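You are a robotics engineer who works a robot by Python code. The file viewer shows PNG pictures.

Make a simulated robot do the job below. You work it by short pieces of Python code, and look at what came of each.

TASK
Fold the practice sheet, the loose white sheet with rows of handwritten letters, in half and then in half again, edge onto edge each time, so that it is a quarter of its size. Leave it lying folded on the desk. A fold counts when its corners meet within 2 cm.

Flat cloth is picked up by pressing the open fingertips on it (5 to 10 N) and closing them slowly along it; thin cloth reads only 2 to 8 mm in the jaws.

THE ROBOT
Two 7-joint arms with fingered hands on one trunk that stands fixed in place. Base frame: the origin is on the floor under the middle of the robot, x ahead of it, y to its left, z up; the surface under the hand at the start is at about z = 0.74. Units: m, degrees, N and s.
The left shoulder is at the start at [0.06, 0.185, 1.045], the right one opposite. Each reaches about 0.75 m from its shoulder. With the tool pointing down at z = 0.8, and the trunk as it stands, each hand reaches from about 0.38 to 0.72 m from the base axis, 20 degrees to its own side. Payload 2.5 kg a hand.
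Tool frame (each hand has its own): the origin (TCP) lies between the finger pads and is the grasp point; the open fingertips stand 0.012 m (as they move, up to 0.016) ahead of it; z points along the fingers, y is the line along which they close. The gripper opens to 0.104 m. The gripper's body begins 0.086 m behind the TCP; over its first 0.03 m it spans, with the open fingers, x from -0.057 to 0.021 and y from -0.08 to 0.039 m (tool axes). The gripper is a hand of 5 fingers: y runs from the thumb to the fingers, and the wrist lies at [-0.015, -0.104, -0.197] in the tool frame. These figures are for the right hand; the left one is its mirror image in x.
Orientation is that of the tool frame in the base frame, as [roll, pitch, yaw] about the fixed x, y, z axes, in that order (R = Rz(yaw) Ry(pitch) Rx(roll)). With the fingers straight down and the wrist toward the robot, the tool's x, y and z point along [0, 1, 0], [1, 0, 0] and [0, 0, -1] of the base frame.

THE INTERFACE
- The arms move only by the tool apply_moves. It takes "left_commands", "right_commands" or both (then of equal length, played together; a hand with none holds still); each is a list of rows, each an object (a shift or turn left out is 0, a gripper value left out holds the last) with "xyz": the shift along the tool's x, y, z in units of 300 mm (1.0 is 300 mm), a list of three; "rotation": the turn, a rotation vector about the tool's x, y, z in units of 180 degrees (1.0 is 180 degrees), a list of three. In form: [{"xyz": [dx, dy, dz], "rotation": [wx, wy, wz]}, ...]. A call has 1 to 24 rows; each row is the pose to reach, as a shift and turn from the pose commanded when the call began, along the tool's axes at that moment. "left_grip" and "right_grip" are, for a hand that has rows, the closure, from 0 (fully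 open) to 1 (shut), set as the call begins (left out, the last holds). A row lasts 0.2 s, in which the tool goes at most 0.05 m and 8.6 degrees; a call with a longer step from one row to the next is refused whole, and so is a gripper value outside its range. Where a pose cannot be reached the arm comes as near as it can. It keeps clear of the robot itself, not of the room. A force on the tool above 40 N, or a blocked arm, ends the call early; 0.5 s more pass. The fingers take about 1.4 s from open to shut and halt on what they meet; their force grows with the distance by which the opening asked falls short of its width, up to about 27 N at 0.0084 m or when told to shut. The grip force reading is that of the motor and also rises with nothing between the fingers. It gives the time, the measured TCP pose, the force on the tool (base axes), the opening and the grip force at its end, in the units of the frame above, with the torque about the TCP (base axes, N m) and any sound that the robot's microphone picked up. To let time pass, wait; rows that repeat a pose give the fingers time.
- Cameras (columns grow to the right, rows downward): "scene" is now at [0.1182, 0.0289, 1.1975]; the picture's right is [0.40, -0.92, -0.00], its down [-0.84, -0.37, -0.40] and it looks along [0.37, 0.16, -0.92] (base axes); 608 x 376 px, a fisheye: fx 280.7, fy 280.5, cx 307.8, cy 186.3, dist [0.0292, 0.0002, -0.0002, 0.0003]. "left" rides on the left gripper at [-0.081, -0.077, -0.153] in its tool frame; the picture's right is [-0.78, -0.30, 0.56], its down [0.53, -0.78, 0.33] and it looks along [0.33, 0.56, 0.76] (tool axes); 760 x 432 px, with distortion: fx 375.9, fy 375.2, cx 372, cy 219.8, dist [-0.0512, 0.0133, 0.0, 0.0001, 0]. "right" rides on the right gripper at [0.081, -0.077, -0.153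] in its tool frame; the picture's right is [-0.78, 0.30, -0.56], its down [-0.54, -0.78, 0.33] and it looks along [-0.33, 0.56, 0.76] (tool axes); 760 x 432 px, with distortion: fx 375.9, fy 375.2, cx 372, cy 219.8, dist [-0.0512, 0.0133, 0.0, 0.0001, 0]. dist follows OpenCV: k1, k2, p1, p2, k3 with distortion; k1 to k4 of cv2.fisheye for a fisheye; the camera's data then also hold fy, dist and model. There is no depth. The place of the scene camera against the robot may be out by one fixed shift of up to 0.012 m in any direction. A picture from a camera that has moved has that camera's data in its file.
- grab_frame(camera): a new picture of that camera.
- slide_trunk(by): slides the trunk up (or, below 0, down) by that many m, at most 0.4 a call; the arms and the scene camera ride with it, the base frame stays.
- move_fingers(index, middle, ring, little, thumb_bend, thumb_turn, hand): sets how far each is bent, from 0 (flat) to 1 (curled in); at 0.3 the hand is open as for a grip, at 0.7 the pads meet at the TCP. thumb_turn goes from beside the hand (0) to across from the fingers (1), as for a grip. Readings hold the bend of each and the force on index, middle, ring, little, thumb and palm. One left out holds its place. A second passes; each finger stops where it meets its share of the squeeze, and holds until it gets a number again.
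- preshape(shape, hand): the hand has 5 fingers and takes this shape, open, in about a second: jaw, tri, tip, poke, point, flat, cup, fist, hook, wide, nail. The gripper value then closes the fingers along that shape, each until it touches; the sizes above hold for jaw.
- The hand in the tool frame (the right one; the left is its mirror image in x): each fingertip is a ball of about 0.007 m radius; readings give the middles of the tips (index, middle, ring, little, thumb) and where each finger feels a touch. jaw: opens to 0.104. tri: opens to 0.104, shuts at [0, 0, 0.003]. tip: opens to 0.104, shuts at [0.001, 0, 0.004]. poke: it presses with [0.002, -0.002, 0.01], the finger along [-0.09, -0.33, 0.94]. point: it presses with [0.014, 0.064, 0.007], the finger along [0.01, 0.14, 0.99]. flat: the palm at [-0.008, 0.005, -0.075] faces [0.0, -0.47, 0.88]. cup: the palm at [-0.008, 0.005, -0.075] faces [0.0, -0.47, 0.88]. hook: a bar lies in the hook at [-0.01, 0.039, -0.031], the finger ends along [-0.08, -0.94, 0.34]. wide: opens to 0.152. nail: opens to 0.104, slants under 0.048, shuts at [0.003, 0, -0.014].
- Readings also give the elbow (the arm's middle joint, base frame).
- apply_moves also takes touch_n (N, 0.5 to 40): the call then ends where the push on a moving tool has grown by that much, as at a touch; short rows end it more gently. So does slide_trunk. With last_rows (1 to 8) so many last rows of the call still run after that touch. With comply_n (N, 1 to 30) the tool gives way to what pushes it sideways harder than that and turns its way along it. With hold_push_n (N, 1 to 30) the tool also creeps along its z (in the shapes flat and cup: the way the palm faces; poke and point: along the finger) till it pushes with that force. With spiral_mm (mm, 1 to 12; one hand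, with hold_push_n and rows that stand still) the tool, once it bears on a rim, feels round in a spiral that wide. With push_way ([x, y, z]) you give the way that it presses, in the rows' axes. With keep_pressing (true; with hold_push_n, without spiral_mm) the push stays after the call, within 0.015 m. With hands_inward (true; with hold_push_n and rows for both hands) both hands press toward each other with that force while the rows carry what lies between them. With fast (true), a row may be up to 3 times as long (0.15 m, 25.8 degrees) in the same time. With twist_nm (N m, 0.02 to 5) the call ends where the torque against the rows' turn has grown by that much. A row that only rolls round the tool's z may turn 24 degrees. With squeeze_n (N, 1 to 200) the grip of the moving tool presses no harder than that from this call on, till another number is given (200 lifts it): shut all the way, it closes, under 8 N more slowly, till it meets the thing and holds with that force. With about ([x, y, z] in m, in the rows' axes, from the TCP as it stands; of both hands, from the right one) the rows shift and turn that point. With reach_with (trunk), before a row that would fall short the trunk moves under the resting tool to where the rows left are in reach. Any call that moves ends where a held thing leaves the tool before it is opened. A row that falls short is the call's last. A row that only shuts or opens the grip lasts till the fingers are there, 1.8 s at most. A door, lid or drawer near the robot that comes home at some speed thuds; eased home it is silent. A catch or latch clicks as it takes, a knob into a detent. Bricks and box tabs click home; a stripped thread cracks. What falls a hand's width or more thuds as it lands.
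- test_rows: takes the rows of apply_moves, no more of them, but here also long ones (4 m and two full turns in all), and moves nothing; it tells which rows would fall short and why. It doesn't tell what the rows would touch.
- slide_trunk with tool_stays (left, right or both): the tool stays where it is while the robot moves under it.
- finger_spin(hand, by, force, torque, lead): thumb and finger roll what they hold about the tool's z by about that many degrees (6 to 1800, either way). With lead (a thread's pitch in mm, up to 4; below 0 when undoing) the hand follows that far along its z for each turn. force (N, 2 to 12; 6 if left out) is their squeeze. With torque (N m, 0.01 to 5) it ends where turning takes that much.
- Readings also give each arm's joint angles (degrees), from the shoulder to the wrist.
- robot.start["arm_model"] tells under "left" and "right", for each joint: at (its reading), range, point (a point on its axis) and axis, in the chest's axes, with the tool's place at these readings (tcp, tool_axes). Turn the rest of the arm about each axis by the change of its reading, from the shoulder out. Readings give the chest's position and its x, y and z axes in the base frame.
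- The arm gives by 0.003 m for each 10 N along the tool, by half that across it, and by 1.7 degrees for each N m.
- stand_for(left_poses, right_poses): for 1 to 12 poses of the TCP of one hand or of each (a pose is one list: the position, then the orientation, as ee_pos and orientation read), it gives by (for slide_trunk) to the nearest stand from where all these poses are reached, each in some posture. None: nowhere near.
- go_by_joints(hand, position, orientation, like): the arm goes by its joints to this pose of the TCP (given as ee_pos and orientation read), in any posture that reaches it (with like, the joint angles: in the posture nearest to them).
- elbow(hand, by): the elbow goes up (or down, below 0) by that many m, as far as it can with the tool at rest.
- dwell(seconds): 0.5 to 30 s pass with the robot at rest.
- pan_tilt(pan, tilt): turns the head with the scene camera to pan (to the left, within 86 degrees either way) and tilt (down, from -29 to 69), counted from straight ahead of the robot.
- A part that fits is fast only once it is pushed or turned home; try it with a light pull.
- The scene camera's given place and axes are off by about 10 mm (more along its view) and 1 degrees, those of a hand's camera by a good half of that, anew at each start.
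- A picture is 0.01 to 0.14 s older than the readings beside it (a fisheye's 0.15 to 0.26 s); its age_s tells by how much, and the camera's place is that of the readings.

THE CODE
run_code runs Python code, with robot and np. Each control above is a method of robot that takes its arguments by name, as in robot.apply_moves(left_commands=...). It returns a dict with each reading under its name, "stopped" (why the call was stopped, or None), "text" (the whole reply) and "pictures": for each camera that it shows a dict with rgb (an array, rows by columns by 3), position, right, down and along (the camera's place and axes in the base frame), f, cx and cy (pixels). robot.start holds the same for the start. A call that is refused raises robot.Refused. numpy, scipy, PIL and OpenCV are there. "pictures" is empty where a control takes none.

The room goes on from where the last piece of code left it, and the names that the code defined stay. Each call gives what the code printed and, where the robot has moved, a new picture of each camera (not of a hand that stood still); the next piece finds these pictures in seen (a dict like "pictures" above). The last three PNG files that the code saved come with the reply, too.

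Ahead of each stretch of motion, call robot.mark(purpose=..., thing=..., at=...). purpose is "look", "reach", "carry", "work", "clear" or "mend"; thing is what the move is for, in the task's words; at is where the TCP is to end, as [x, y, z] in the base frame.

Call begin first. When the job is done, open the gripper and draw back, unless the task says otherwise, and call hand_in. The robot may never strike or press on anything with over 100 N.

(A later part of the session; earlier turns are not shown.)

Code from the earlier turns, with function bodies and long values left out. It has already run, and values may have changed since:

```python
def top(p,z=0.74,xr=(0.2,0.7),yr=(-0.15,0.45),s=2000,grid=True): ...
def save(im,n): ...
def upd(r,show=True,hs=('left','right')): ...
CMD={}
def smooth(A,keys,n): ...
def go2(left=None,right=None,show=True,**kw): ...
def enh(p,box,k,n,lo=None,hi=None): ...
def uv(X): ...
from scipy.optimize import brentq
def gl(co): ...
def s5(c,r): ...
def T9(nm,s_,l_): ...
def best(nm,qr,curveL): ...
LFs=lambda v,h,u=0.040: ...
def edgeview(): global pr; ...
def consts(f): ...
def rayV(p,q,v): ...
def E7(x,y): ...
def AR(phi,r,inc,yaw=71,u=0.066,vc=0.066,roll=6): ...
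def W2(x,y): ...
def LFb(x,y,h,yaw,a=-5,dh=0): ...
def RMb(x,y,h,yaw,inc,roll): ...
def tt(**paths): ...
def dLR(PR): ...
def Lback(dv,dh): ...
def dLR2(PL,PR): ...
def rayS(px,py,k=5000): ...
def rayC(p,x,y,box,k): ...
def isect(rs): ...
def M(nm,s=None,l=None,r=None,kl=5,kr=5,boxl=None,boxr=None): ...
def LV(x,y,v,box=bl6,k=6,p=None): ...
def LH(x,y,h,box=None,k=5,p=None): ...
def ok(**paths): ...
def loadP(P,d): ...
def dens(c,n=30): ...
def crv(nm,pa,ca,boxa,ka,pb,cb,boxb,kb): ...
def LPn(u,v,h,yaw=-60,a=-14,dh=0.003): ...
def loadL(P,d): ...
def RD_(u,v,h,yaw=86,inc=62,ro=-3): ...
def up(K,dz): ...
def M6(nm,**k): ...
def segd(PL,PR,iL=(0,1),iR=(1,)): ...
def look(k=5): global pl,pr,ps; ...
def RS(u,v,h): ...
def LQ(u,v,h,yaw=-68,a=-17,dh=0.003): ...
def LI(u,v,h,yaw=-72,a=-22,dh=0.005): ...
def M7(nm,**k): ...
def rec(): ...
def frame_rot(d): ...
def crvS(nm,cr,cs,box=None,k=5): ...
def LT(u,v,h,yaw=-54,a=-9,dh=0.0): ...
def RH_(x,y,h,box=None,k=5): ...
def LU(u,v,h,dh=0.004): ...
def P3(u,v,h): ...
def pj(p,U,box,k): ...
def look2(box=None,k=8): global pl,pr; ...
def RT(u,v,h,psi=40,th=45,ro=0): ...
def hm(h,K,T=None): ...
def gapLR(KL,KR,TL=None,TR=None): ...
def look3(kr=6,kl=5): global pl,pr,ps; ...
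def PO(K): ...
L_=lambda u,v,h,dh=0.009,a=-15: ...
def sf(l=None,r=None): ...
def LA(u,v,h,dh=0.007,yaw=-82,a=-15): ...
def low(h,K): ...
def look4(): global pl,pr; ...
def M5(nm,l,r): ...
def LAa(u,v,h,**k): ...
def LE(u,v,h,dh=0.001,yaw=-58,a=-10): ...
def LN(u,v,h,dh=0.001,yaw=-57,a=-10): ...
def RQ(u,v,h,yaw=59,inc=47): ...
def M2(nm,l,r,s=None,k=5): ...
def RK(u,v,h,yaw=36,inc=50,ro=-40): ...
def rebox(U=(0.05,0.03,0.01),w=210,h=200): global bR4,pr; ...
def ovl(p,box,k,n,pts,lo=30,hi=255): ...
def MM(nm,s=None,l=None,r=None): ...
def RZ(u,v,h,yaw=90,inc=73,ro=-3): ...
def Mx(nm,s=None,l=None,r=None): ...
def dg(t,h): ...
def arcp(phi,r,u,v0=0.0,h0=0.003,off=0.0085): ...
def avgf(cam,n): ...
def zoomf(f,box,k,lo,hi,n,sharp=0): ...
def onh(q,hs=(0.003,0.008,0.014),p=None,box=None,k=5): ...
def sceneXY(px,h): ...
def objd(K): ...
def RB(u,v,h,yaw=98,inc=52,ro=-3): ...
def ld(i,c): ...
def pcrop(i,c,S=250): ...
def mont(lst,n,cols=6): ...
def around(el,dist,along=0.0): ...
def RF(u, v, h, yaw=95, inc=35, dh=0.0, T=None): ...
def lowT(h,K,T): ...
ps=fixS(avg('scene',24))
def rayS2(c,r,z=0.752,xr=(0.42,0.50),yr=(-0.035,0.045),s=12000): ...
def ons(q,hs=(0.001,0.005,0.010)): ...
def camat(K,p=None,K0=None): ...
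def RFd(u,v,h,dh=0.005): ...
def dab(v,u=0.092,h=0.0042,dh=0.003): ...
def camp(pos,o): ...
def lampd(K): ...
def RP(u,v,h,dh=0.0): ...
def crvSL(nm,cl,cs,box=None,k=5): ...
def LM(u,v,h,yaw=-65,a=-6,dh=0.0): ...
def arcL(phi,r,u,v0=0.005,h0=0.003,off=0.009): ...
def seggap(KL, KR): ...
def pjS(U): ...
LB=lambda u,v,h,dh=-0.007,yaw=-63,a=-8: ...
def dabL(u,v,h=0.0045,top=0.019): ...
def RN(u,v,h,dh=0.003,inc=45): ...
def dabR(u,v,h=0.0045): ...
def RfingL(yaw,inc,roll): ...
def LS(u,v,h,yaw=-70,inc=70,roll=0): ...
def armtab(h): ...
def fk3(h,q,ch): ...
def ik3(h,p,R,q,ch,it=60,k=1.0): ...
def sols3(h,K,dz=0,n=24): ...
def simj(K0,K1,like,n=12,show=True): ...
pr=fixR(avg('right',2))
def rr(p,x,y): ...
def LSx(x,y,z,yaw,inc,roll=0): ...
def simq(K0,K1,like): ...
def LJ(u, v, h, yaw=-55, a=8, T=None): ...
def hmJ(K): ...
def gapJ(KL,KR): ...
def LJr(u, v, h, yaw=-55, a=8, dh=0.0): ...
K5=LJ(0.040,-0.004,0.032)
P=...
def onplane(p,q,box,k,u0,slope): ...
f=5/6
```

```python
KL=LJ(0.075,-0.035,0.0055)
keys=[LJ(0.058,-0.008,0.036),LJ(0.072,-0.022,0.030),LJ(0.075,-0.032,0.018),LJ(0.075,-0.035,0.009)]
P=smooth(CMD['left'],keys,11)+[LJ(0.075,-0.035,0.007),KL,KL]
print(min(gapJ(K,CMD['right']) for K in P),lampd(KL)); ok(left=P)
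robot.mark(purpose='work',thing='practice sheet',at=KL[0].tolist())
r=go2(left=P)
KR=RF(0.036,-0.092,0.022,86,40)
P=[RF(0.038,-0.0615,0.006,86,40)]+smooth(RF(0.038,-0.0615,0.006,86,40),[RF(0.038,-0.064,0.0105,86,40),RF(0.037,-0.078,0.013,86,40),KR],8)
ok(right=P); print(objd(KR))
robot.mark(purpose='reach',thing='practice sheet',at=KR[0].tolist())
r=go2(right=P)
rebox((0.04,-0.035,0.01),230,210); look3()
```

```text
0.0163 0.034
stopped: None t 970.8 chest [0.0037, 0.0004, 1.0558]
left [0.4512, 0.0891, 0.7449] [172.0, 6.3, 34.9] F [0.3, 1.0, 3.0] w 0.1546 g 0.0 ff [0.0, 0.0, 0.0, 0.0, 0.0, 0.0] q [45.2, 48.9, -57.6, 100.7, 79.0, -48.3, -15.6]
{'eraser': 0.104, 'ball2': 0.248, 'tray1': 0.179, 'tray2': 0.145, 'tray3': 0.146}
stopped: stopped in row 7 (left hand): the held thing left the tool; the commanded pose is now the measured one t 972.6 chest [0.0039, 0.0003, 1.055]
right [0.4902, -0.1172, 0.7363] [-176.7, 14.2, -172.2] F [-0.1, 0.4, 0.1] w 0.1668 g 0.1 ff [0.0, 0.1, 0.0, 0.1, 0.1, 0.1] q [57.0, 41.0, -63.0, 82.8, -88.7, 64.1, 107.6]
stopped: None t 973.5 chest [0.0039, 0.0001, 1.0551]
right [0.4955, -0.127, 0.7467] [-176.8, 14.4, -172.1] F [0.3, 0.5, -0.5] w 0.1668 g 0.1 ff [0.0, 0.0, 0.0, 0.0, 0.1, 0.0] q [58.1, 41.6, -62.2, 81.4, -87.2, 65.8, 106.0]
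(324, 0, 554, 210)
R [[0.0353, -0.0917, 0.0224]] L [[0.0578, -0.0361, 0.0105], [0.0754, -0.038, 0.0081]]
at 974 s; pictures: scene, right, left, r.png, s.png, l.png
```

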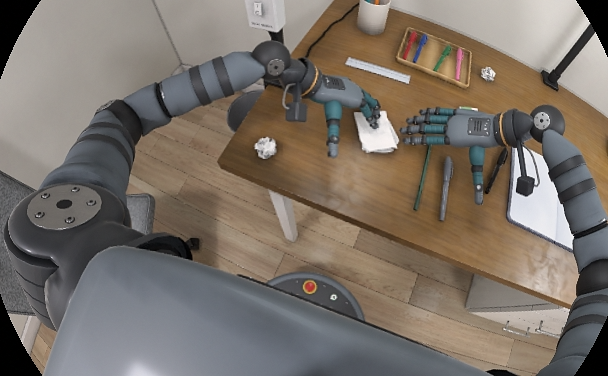

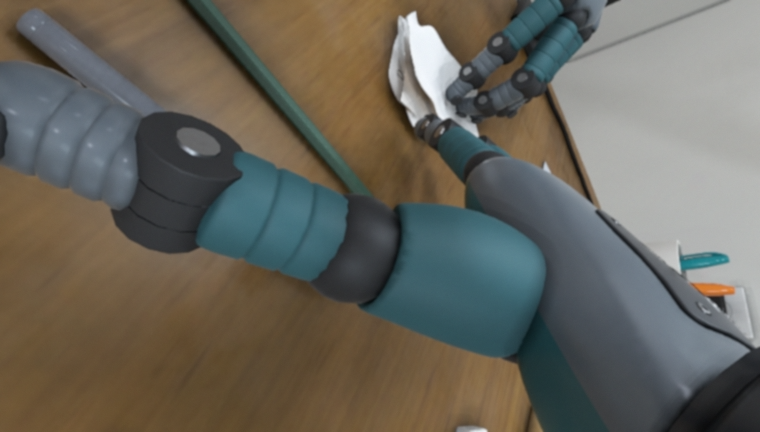

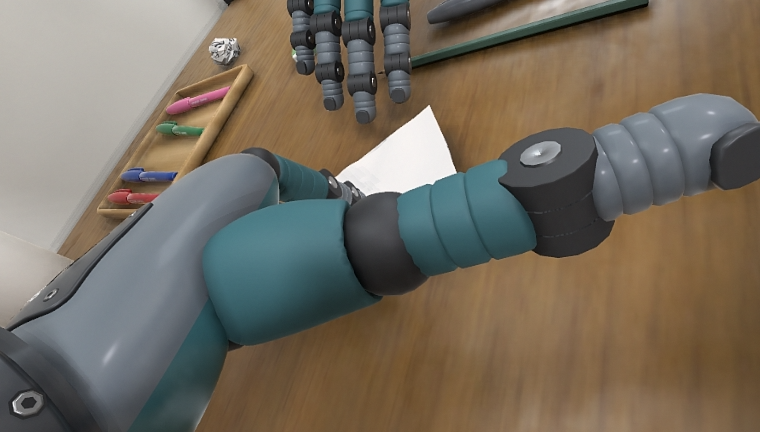

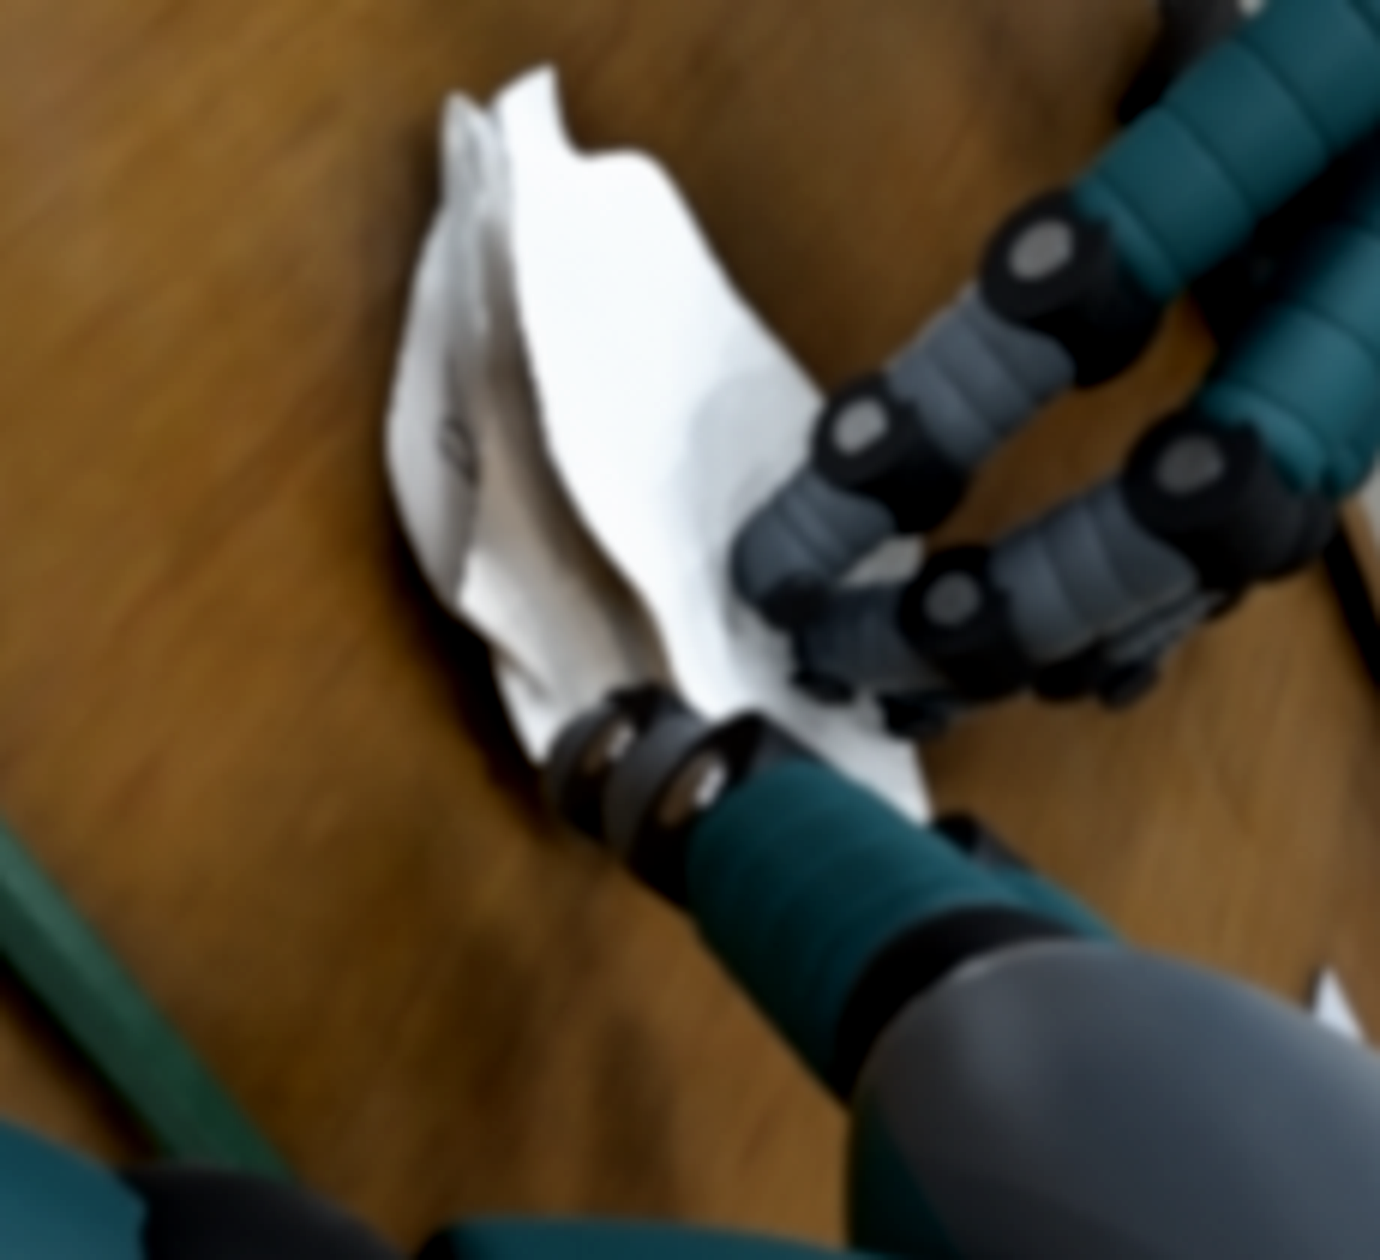

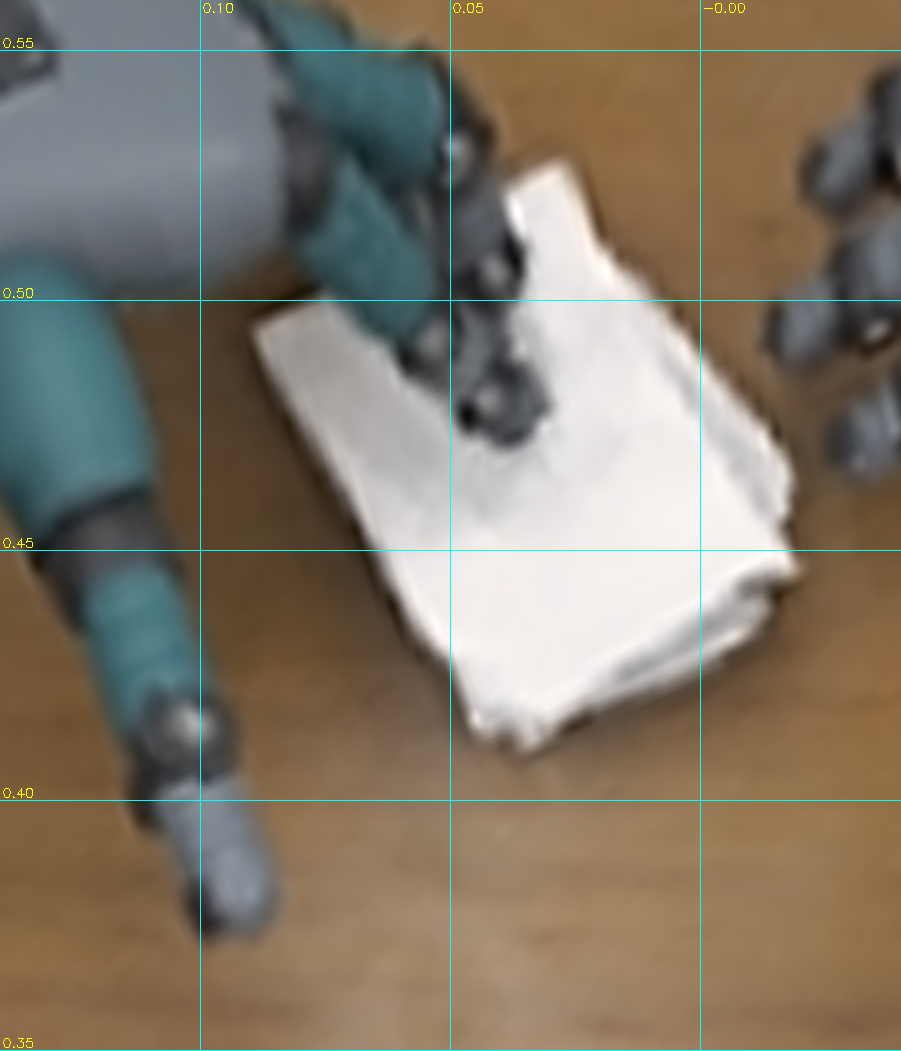

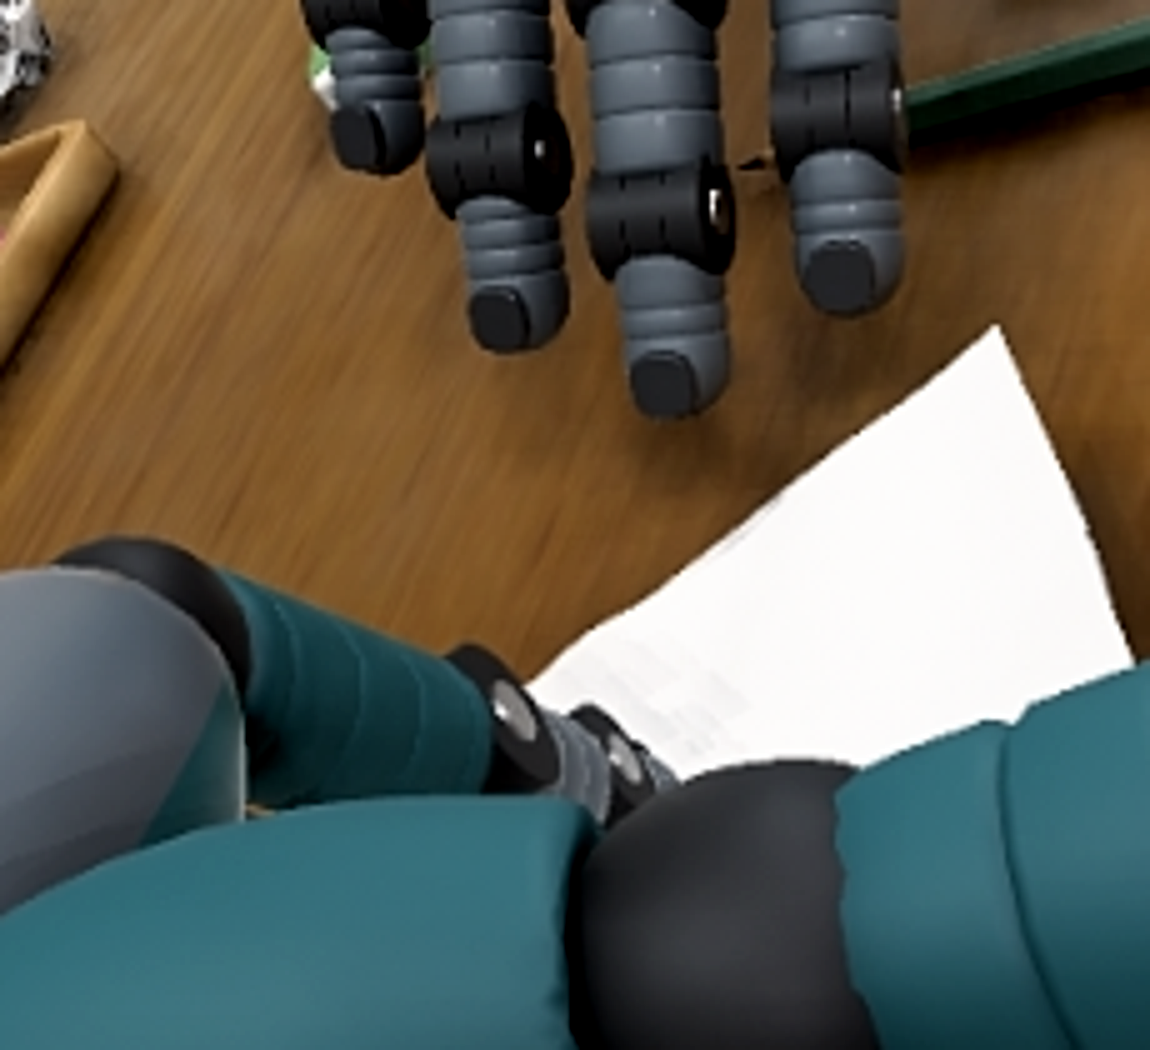

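```python
f=5/6
Mx('LR',s=(780,555),l=(997,325),r=(550*f,445*f))
Mx('LR sl',s=(785,555),l=(997,325))
Mx('LR lr',l=(997,325),r=(550*f,445*f))
Mx('UR',s=(802,572),r=(460*f,603*f))
Mx('LL',s=(760,630),r=(388*f,440*f))
Mx('innertip',s=(530,750),r=(455*f,93*f))
Mx('outertip',s=(480,735),r=(550*f,68*f))
print(ons((255,330)),ons((565,160)),ons((380,570)),ons((415,635)),ons((452,668)))
for q in [(580,152),(645,155),(730,290),(820,395),(915,535)]: print(q,onh((q[0]*f,q[1]*f),(0.004,0.008,0.012)))
enh(pr,(380,0,480,140),10,'r.png',45,255); save(top(ps,0.745,(0.39,0.51),(-0.035,0.08),9000),'s.png')
```

```text
LR [-0.0046, -0.0623, 0.0249] [0.0023, 0.0026, 0.0004]
LR sl [-0.0046, -0.0629, 0.0248] [0.0024, 0.0024]
LR lr [-0.004, -0.0631, 0.0256] [0.0014, 0.0014]
UR [-0.001, -0.0705, 0.009] [0.0016, 0.0016]
LL [-0.0091, -0.0567, 0.0083] [0.0008, 0.0008]
innertip [-0.0047, -0.0063, 0.0076] [0.0014, 0.0014]
outertip [0.0025, 0.0013, 0.0123] [0.0036, 0.0036]
[[98, -1, 1], [95, 0, 5], [92, 2, 10]] [[98, -72, 1], [95, -71, 5], [91, -68, 10]] [[44, 1, 1], [41, 2, 5], [38, 3, 10]] [[29, 1, 1], [27, 2, 5], [23, 4, 10]] [[20, -2, 1], [17, -1, 5], [14, 0, 10]]
(580, 152) [[24, 10, 4], [19, 3, 8], [14, -3, 12]]
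(645, 155) [[38, 20, 4], [32, 13, 8], [27, 6, 12]]
(730, 290) [[57, 12, 4], [51, 6, 8], [45, -1, 12]]
(820, 395) [[79, 10, 4], [73, 4, 8], [66, -3, 12]]
(915, 535) [[105, 3, 4], [98, -4, 8], [90, -10, 12]]
at 974 s; pictures: r.png, s.png
```

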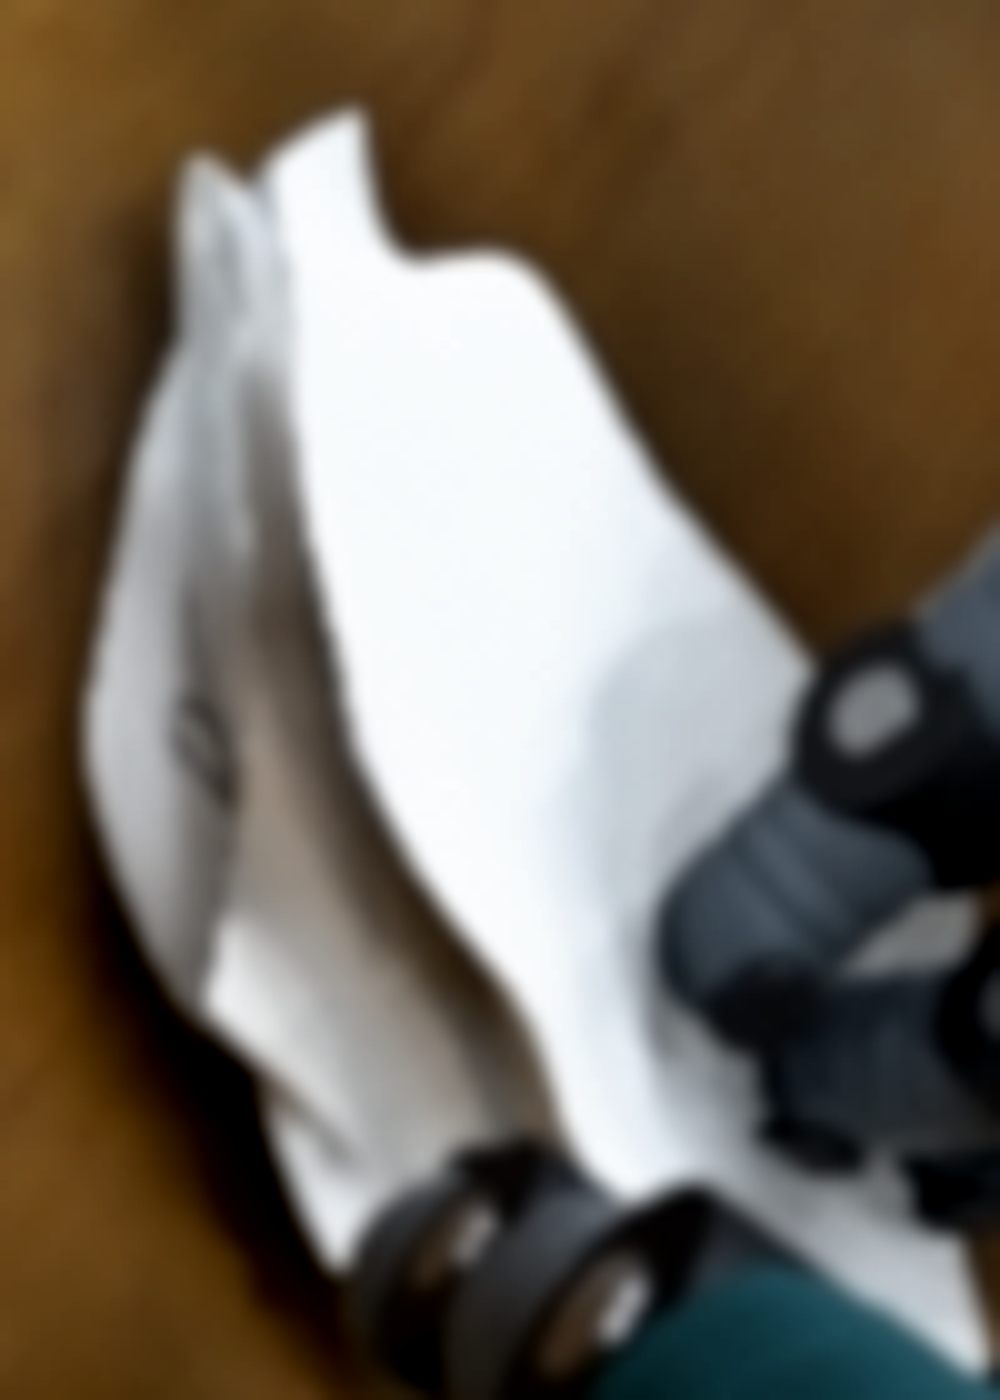

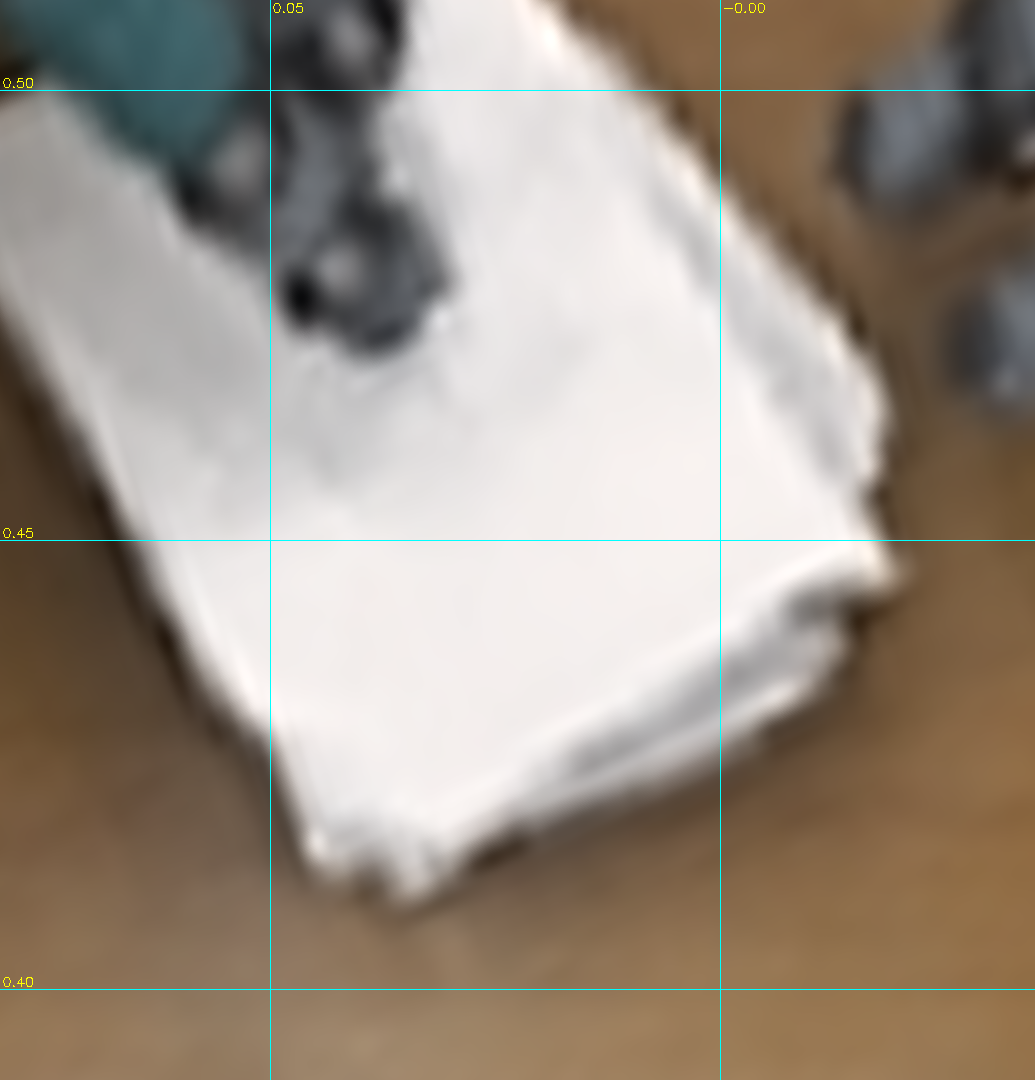

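```python
KR=RF(0.031,-0.030,0.003,86,40)
keys=[RF(0.034,-0.080,0.036,86,40),RF(0.032,-0.055,0.038,86,40),RF(0.031,-0.034,0.026,86,40),RF(0.031,-0.030,0.012,86,40)]
P=smooth(CMD['right'],keys,12)+[RF(0.031,-0.030,0.007,86,40),RF(0.031,-0.030,0.004,86,40),KR,KR]
print(min(gapJ(CMD['left'],K) for K in P)); ok(right=P)
robot.mark(purpose='work',thing='practice sheet',at=KR[0].tolist())
r=go2(right=P)
r=upd(robot.dwell(seconds=4))
rebox((0.04,-0.035,0.01),230,210); look3()
```

```text
-0.001
stopped: stopped in row 13 (left hand): the held thing left the tool; the commanded pose is now the measured one t 976.4 chest [0.0038, 0.0003, 1.0551]
right [0.4598, -0.0769, 0.7401] [-176.7, 14.4, -172.3] F [-0.2, 0.0, -0.4] w 0.1668 g 0.1 ff [0.0, 0.1, 0.1, 0.0, 0.1, 0.0] q [56.1, 40.4, -65.3, 92.9, -94.8, 61.5, 119.3]
stopped: None t 977.6 chest [0.0034, 0.0, 1.0551]
right [0.4607, -0.0757, 0.7296] [-177.4, 14.3, -172.3] F [-0.2, -1.8, 4.5] w 0.1673 g 0.1 ff [0.1, 0.1, 0.0, 0.0, 0.1, 0.1] q [54.6, 40.1, -65.3, 91.4, -94.5, 60.0, 117.3]
stopped: None t 981.6 chest [0.0034, 0.0, 1.0551]
left [0.4511, 0.0886, 0.7446] [171.6, 6.1, 35.0] F [1.2, 0.6, 1.5] w 0.1546 g 0.0 ff [0.0, 0.0, 0.1, 0.1, 0.0, 0.0] q [45.1, 48.9, -57.5, 100.8, 79.0, -48.1, -15.7]
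right [0.4608, -0.0757, 0.7295] [-177.6, 14.4, -172.3] F [0.1, -1.5, 4.4] w 0.1673 g 0.0 ff [0.1, 0.0, 0.1, 0.0, 0.0, 0.0] q [54.5, 40.1, -65.2, 91.4, -94.4, 60.0, 117.2]
(347, 54, 577, 264)
R [[0.0319, -0.0288, 0.008]] L [[0.0578, -0.0361, 0.0107], [0.0754, -0.038, 0.0083]]
at 982 s; pictures: scene, right, r.png, s.png, l.png
```

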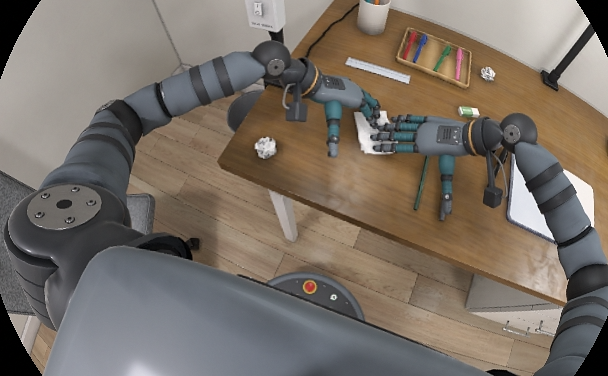

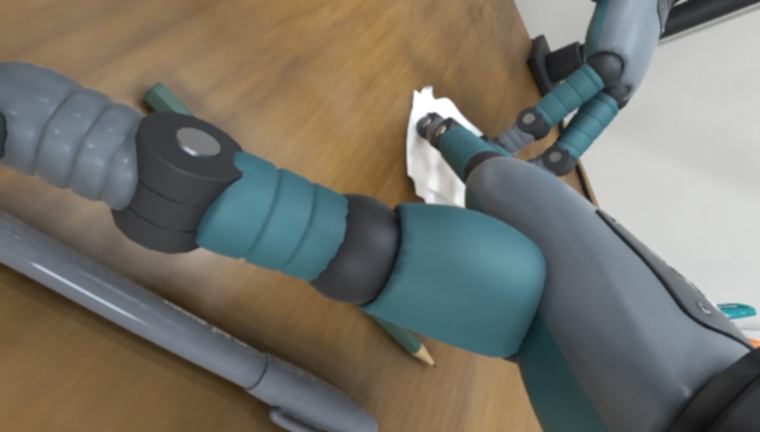

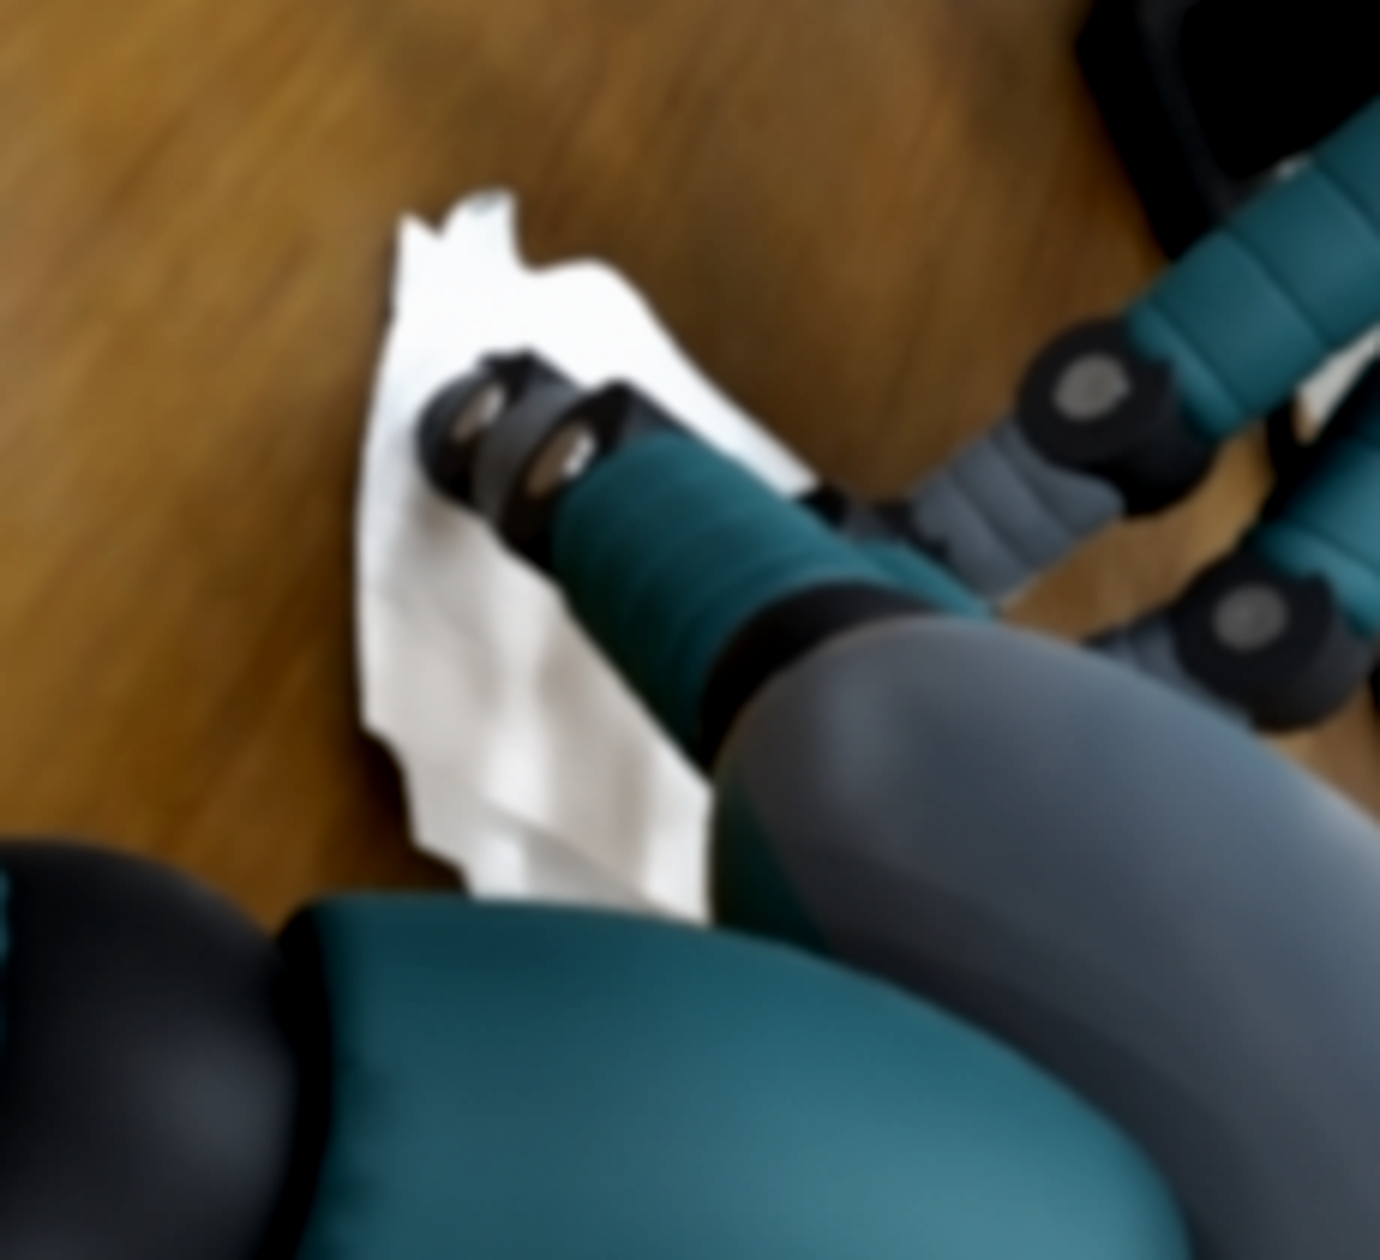

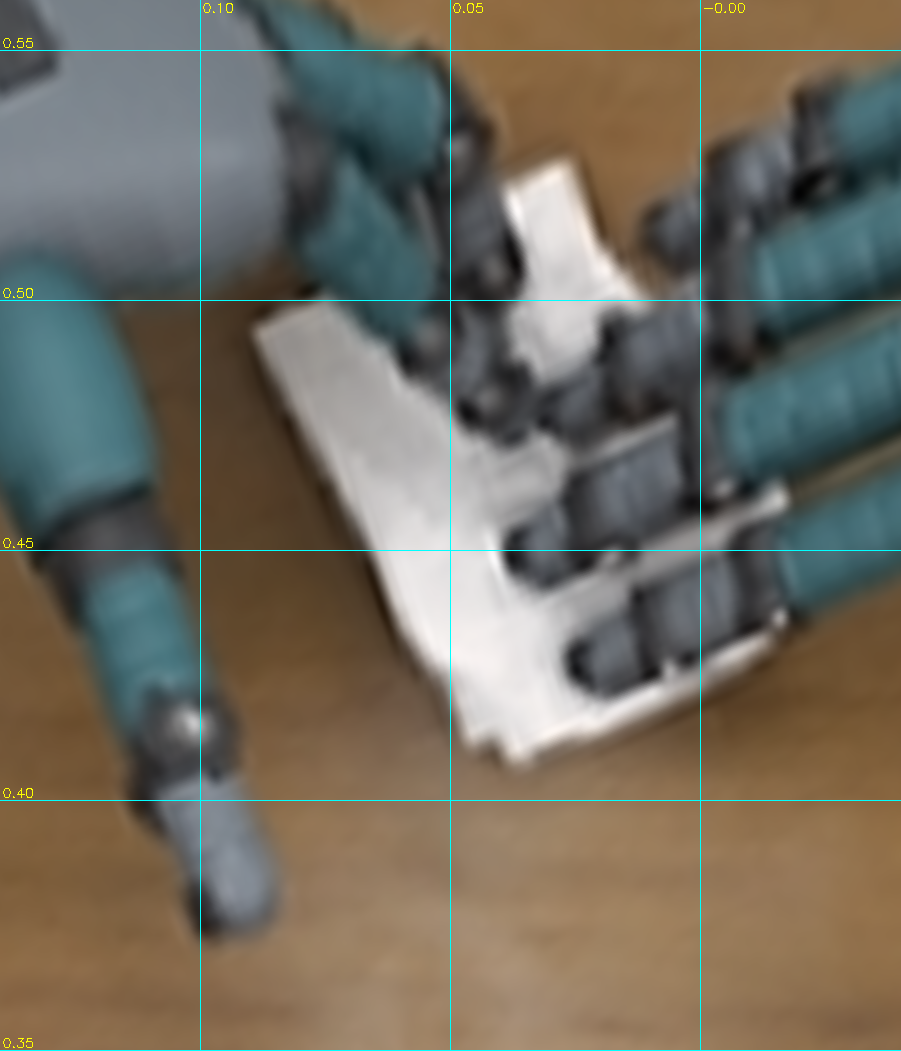

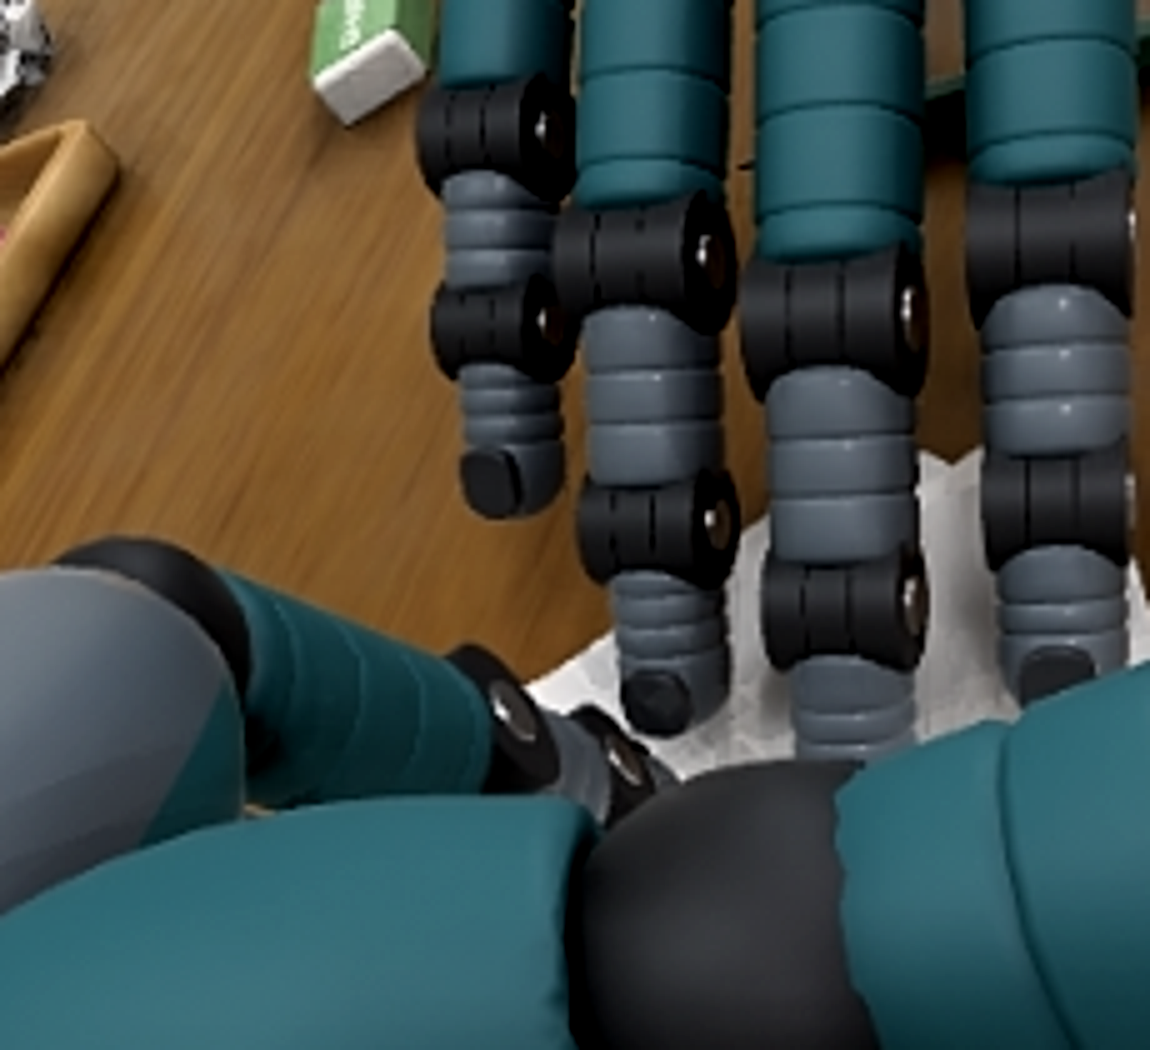

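```python
f=5/6
print('LR',onh((365*f,722*f),(0.002,0.005,0.009)),'UR',onh((415*f,840*f),(0.002,0.005,0.009)))
r=upd(robot.dwell(seconds=25),show=False)
KR=RF(0.028,-0.062,0.042,86,40)
P=[RF(0.031,-0.030,0.007,86,40)]+smooth(RF(0.031,-0.030,0.007,86,40),[RF(0.030,-0.032,0.018,86,40),RF(0.029,-0.044,0.034,86,40),KR],7)
ok(right=P)
robot.mark(purpose='clear',thing='practice sheet',at=KR[0].tolist())
r=go2(right=P)
rebox((0.04,-0.035,0.01),230,210); look3()
```

```text
LR [[-4, -61, 2], [-8, -63, 5], [-13, -66, 9]] UR [[4, -70, 2], [0, -72, 5], [-6, -74, 9]]
stopped: None t 1008.7 chest [0.0039, 0.0002, 1.0551]
right [0.4717, -0.105, 0.7665] [-176.7, 14.2, -172.3] F [0.3, 0.1, -0.6] w 0.167 g 0.0 ff [0.0, 0.0, 0.0, 0.0, 0.0, 0.0] q [58.6, 43.3, -62.5, 91.2, -90.0, 65.7, 115.3]
(307, 32, 537, 242)
R [[0.0267, -0.0606, 0.0424]] L [[0.0579, -0.0362, 0.0106], [0.0755, -0.0381, 0.0082]]
at 1009 s; pictures: scene, right, r.png, s.png, l.png
```

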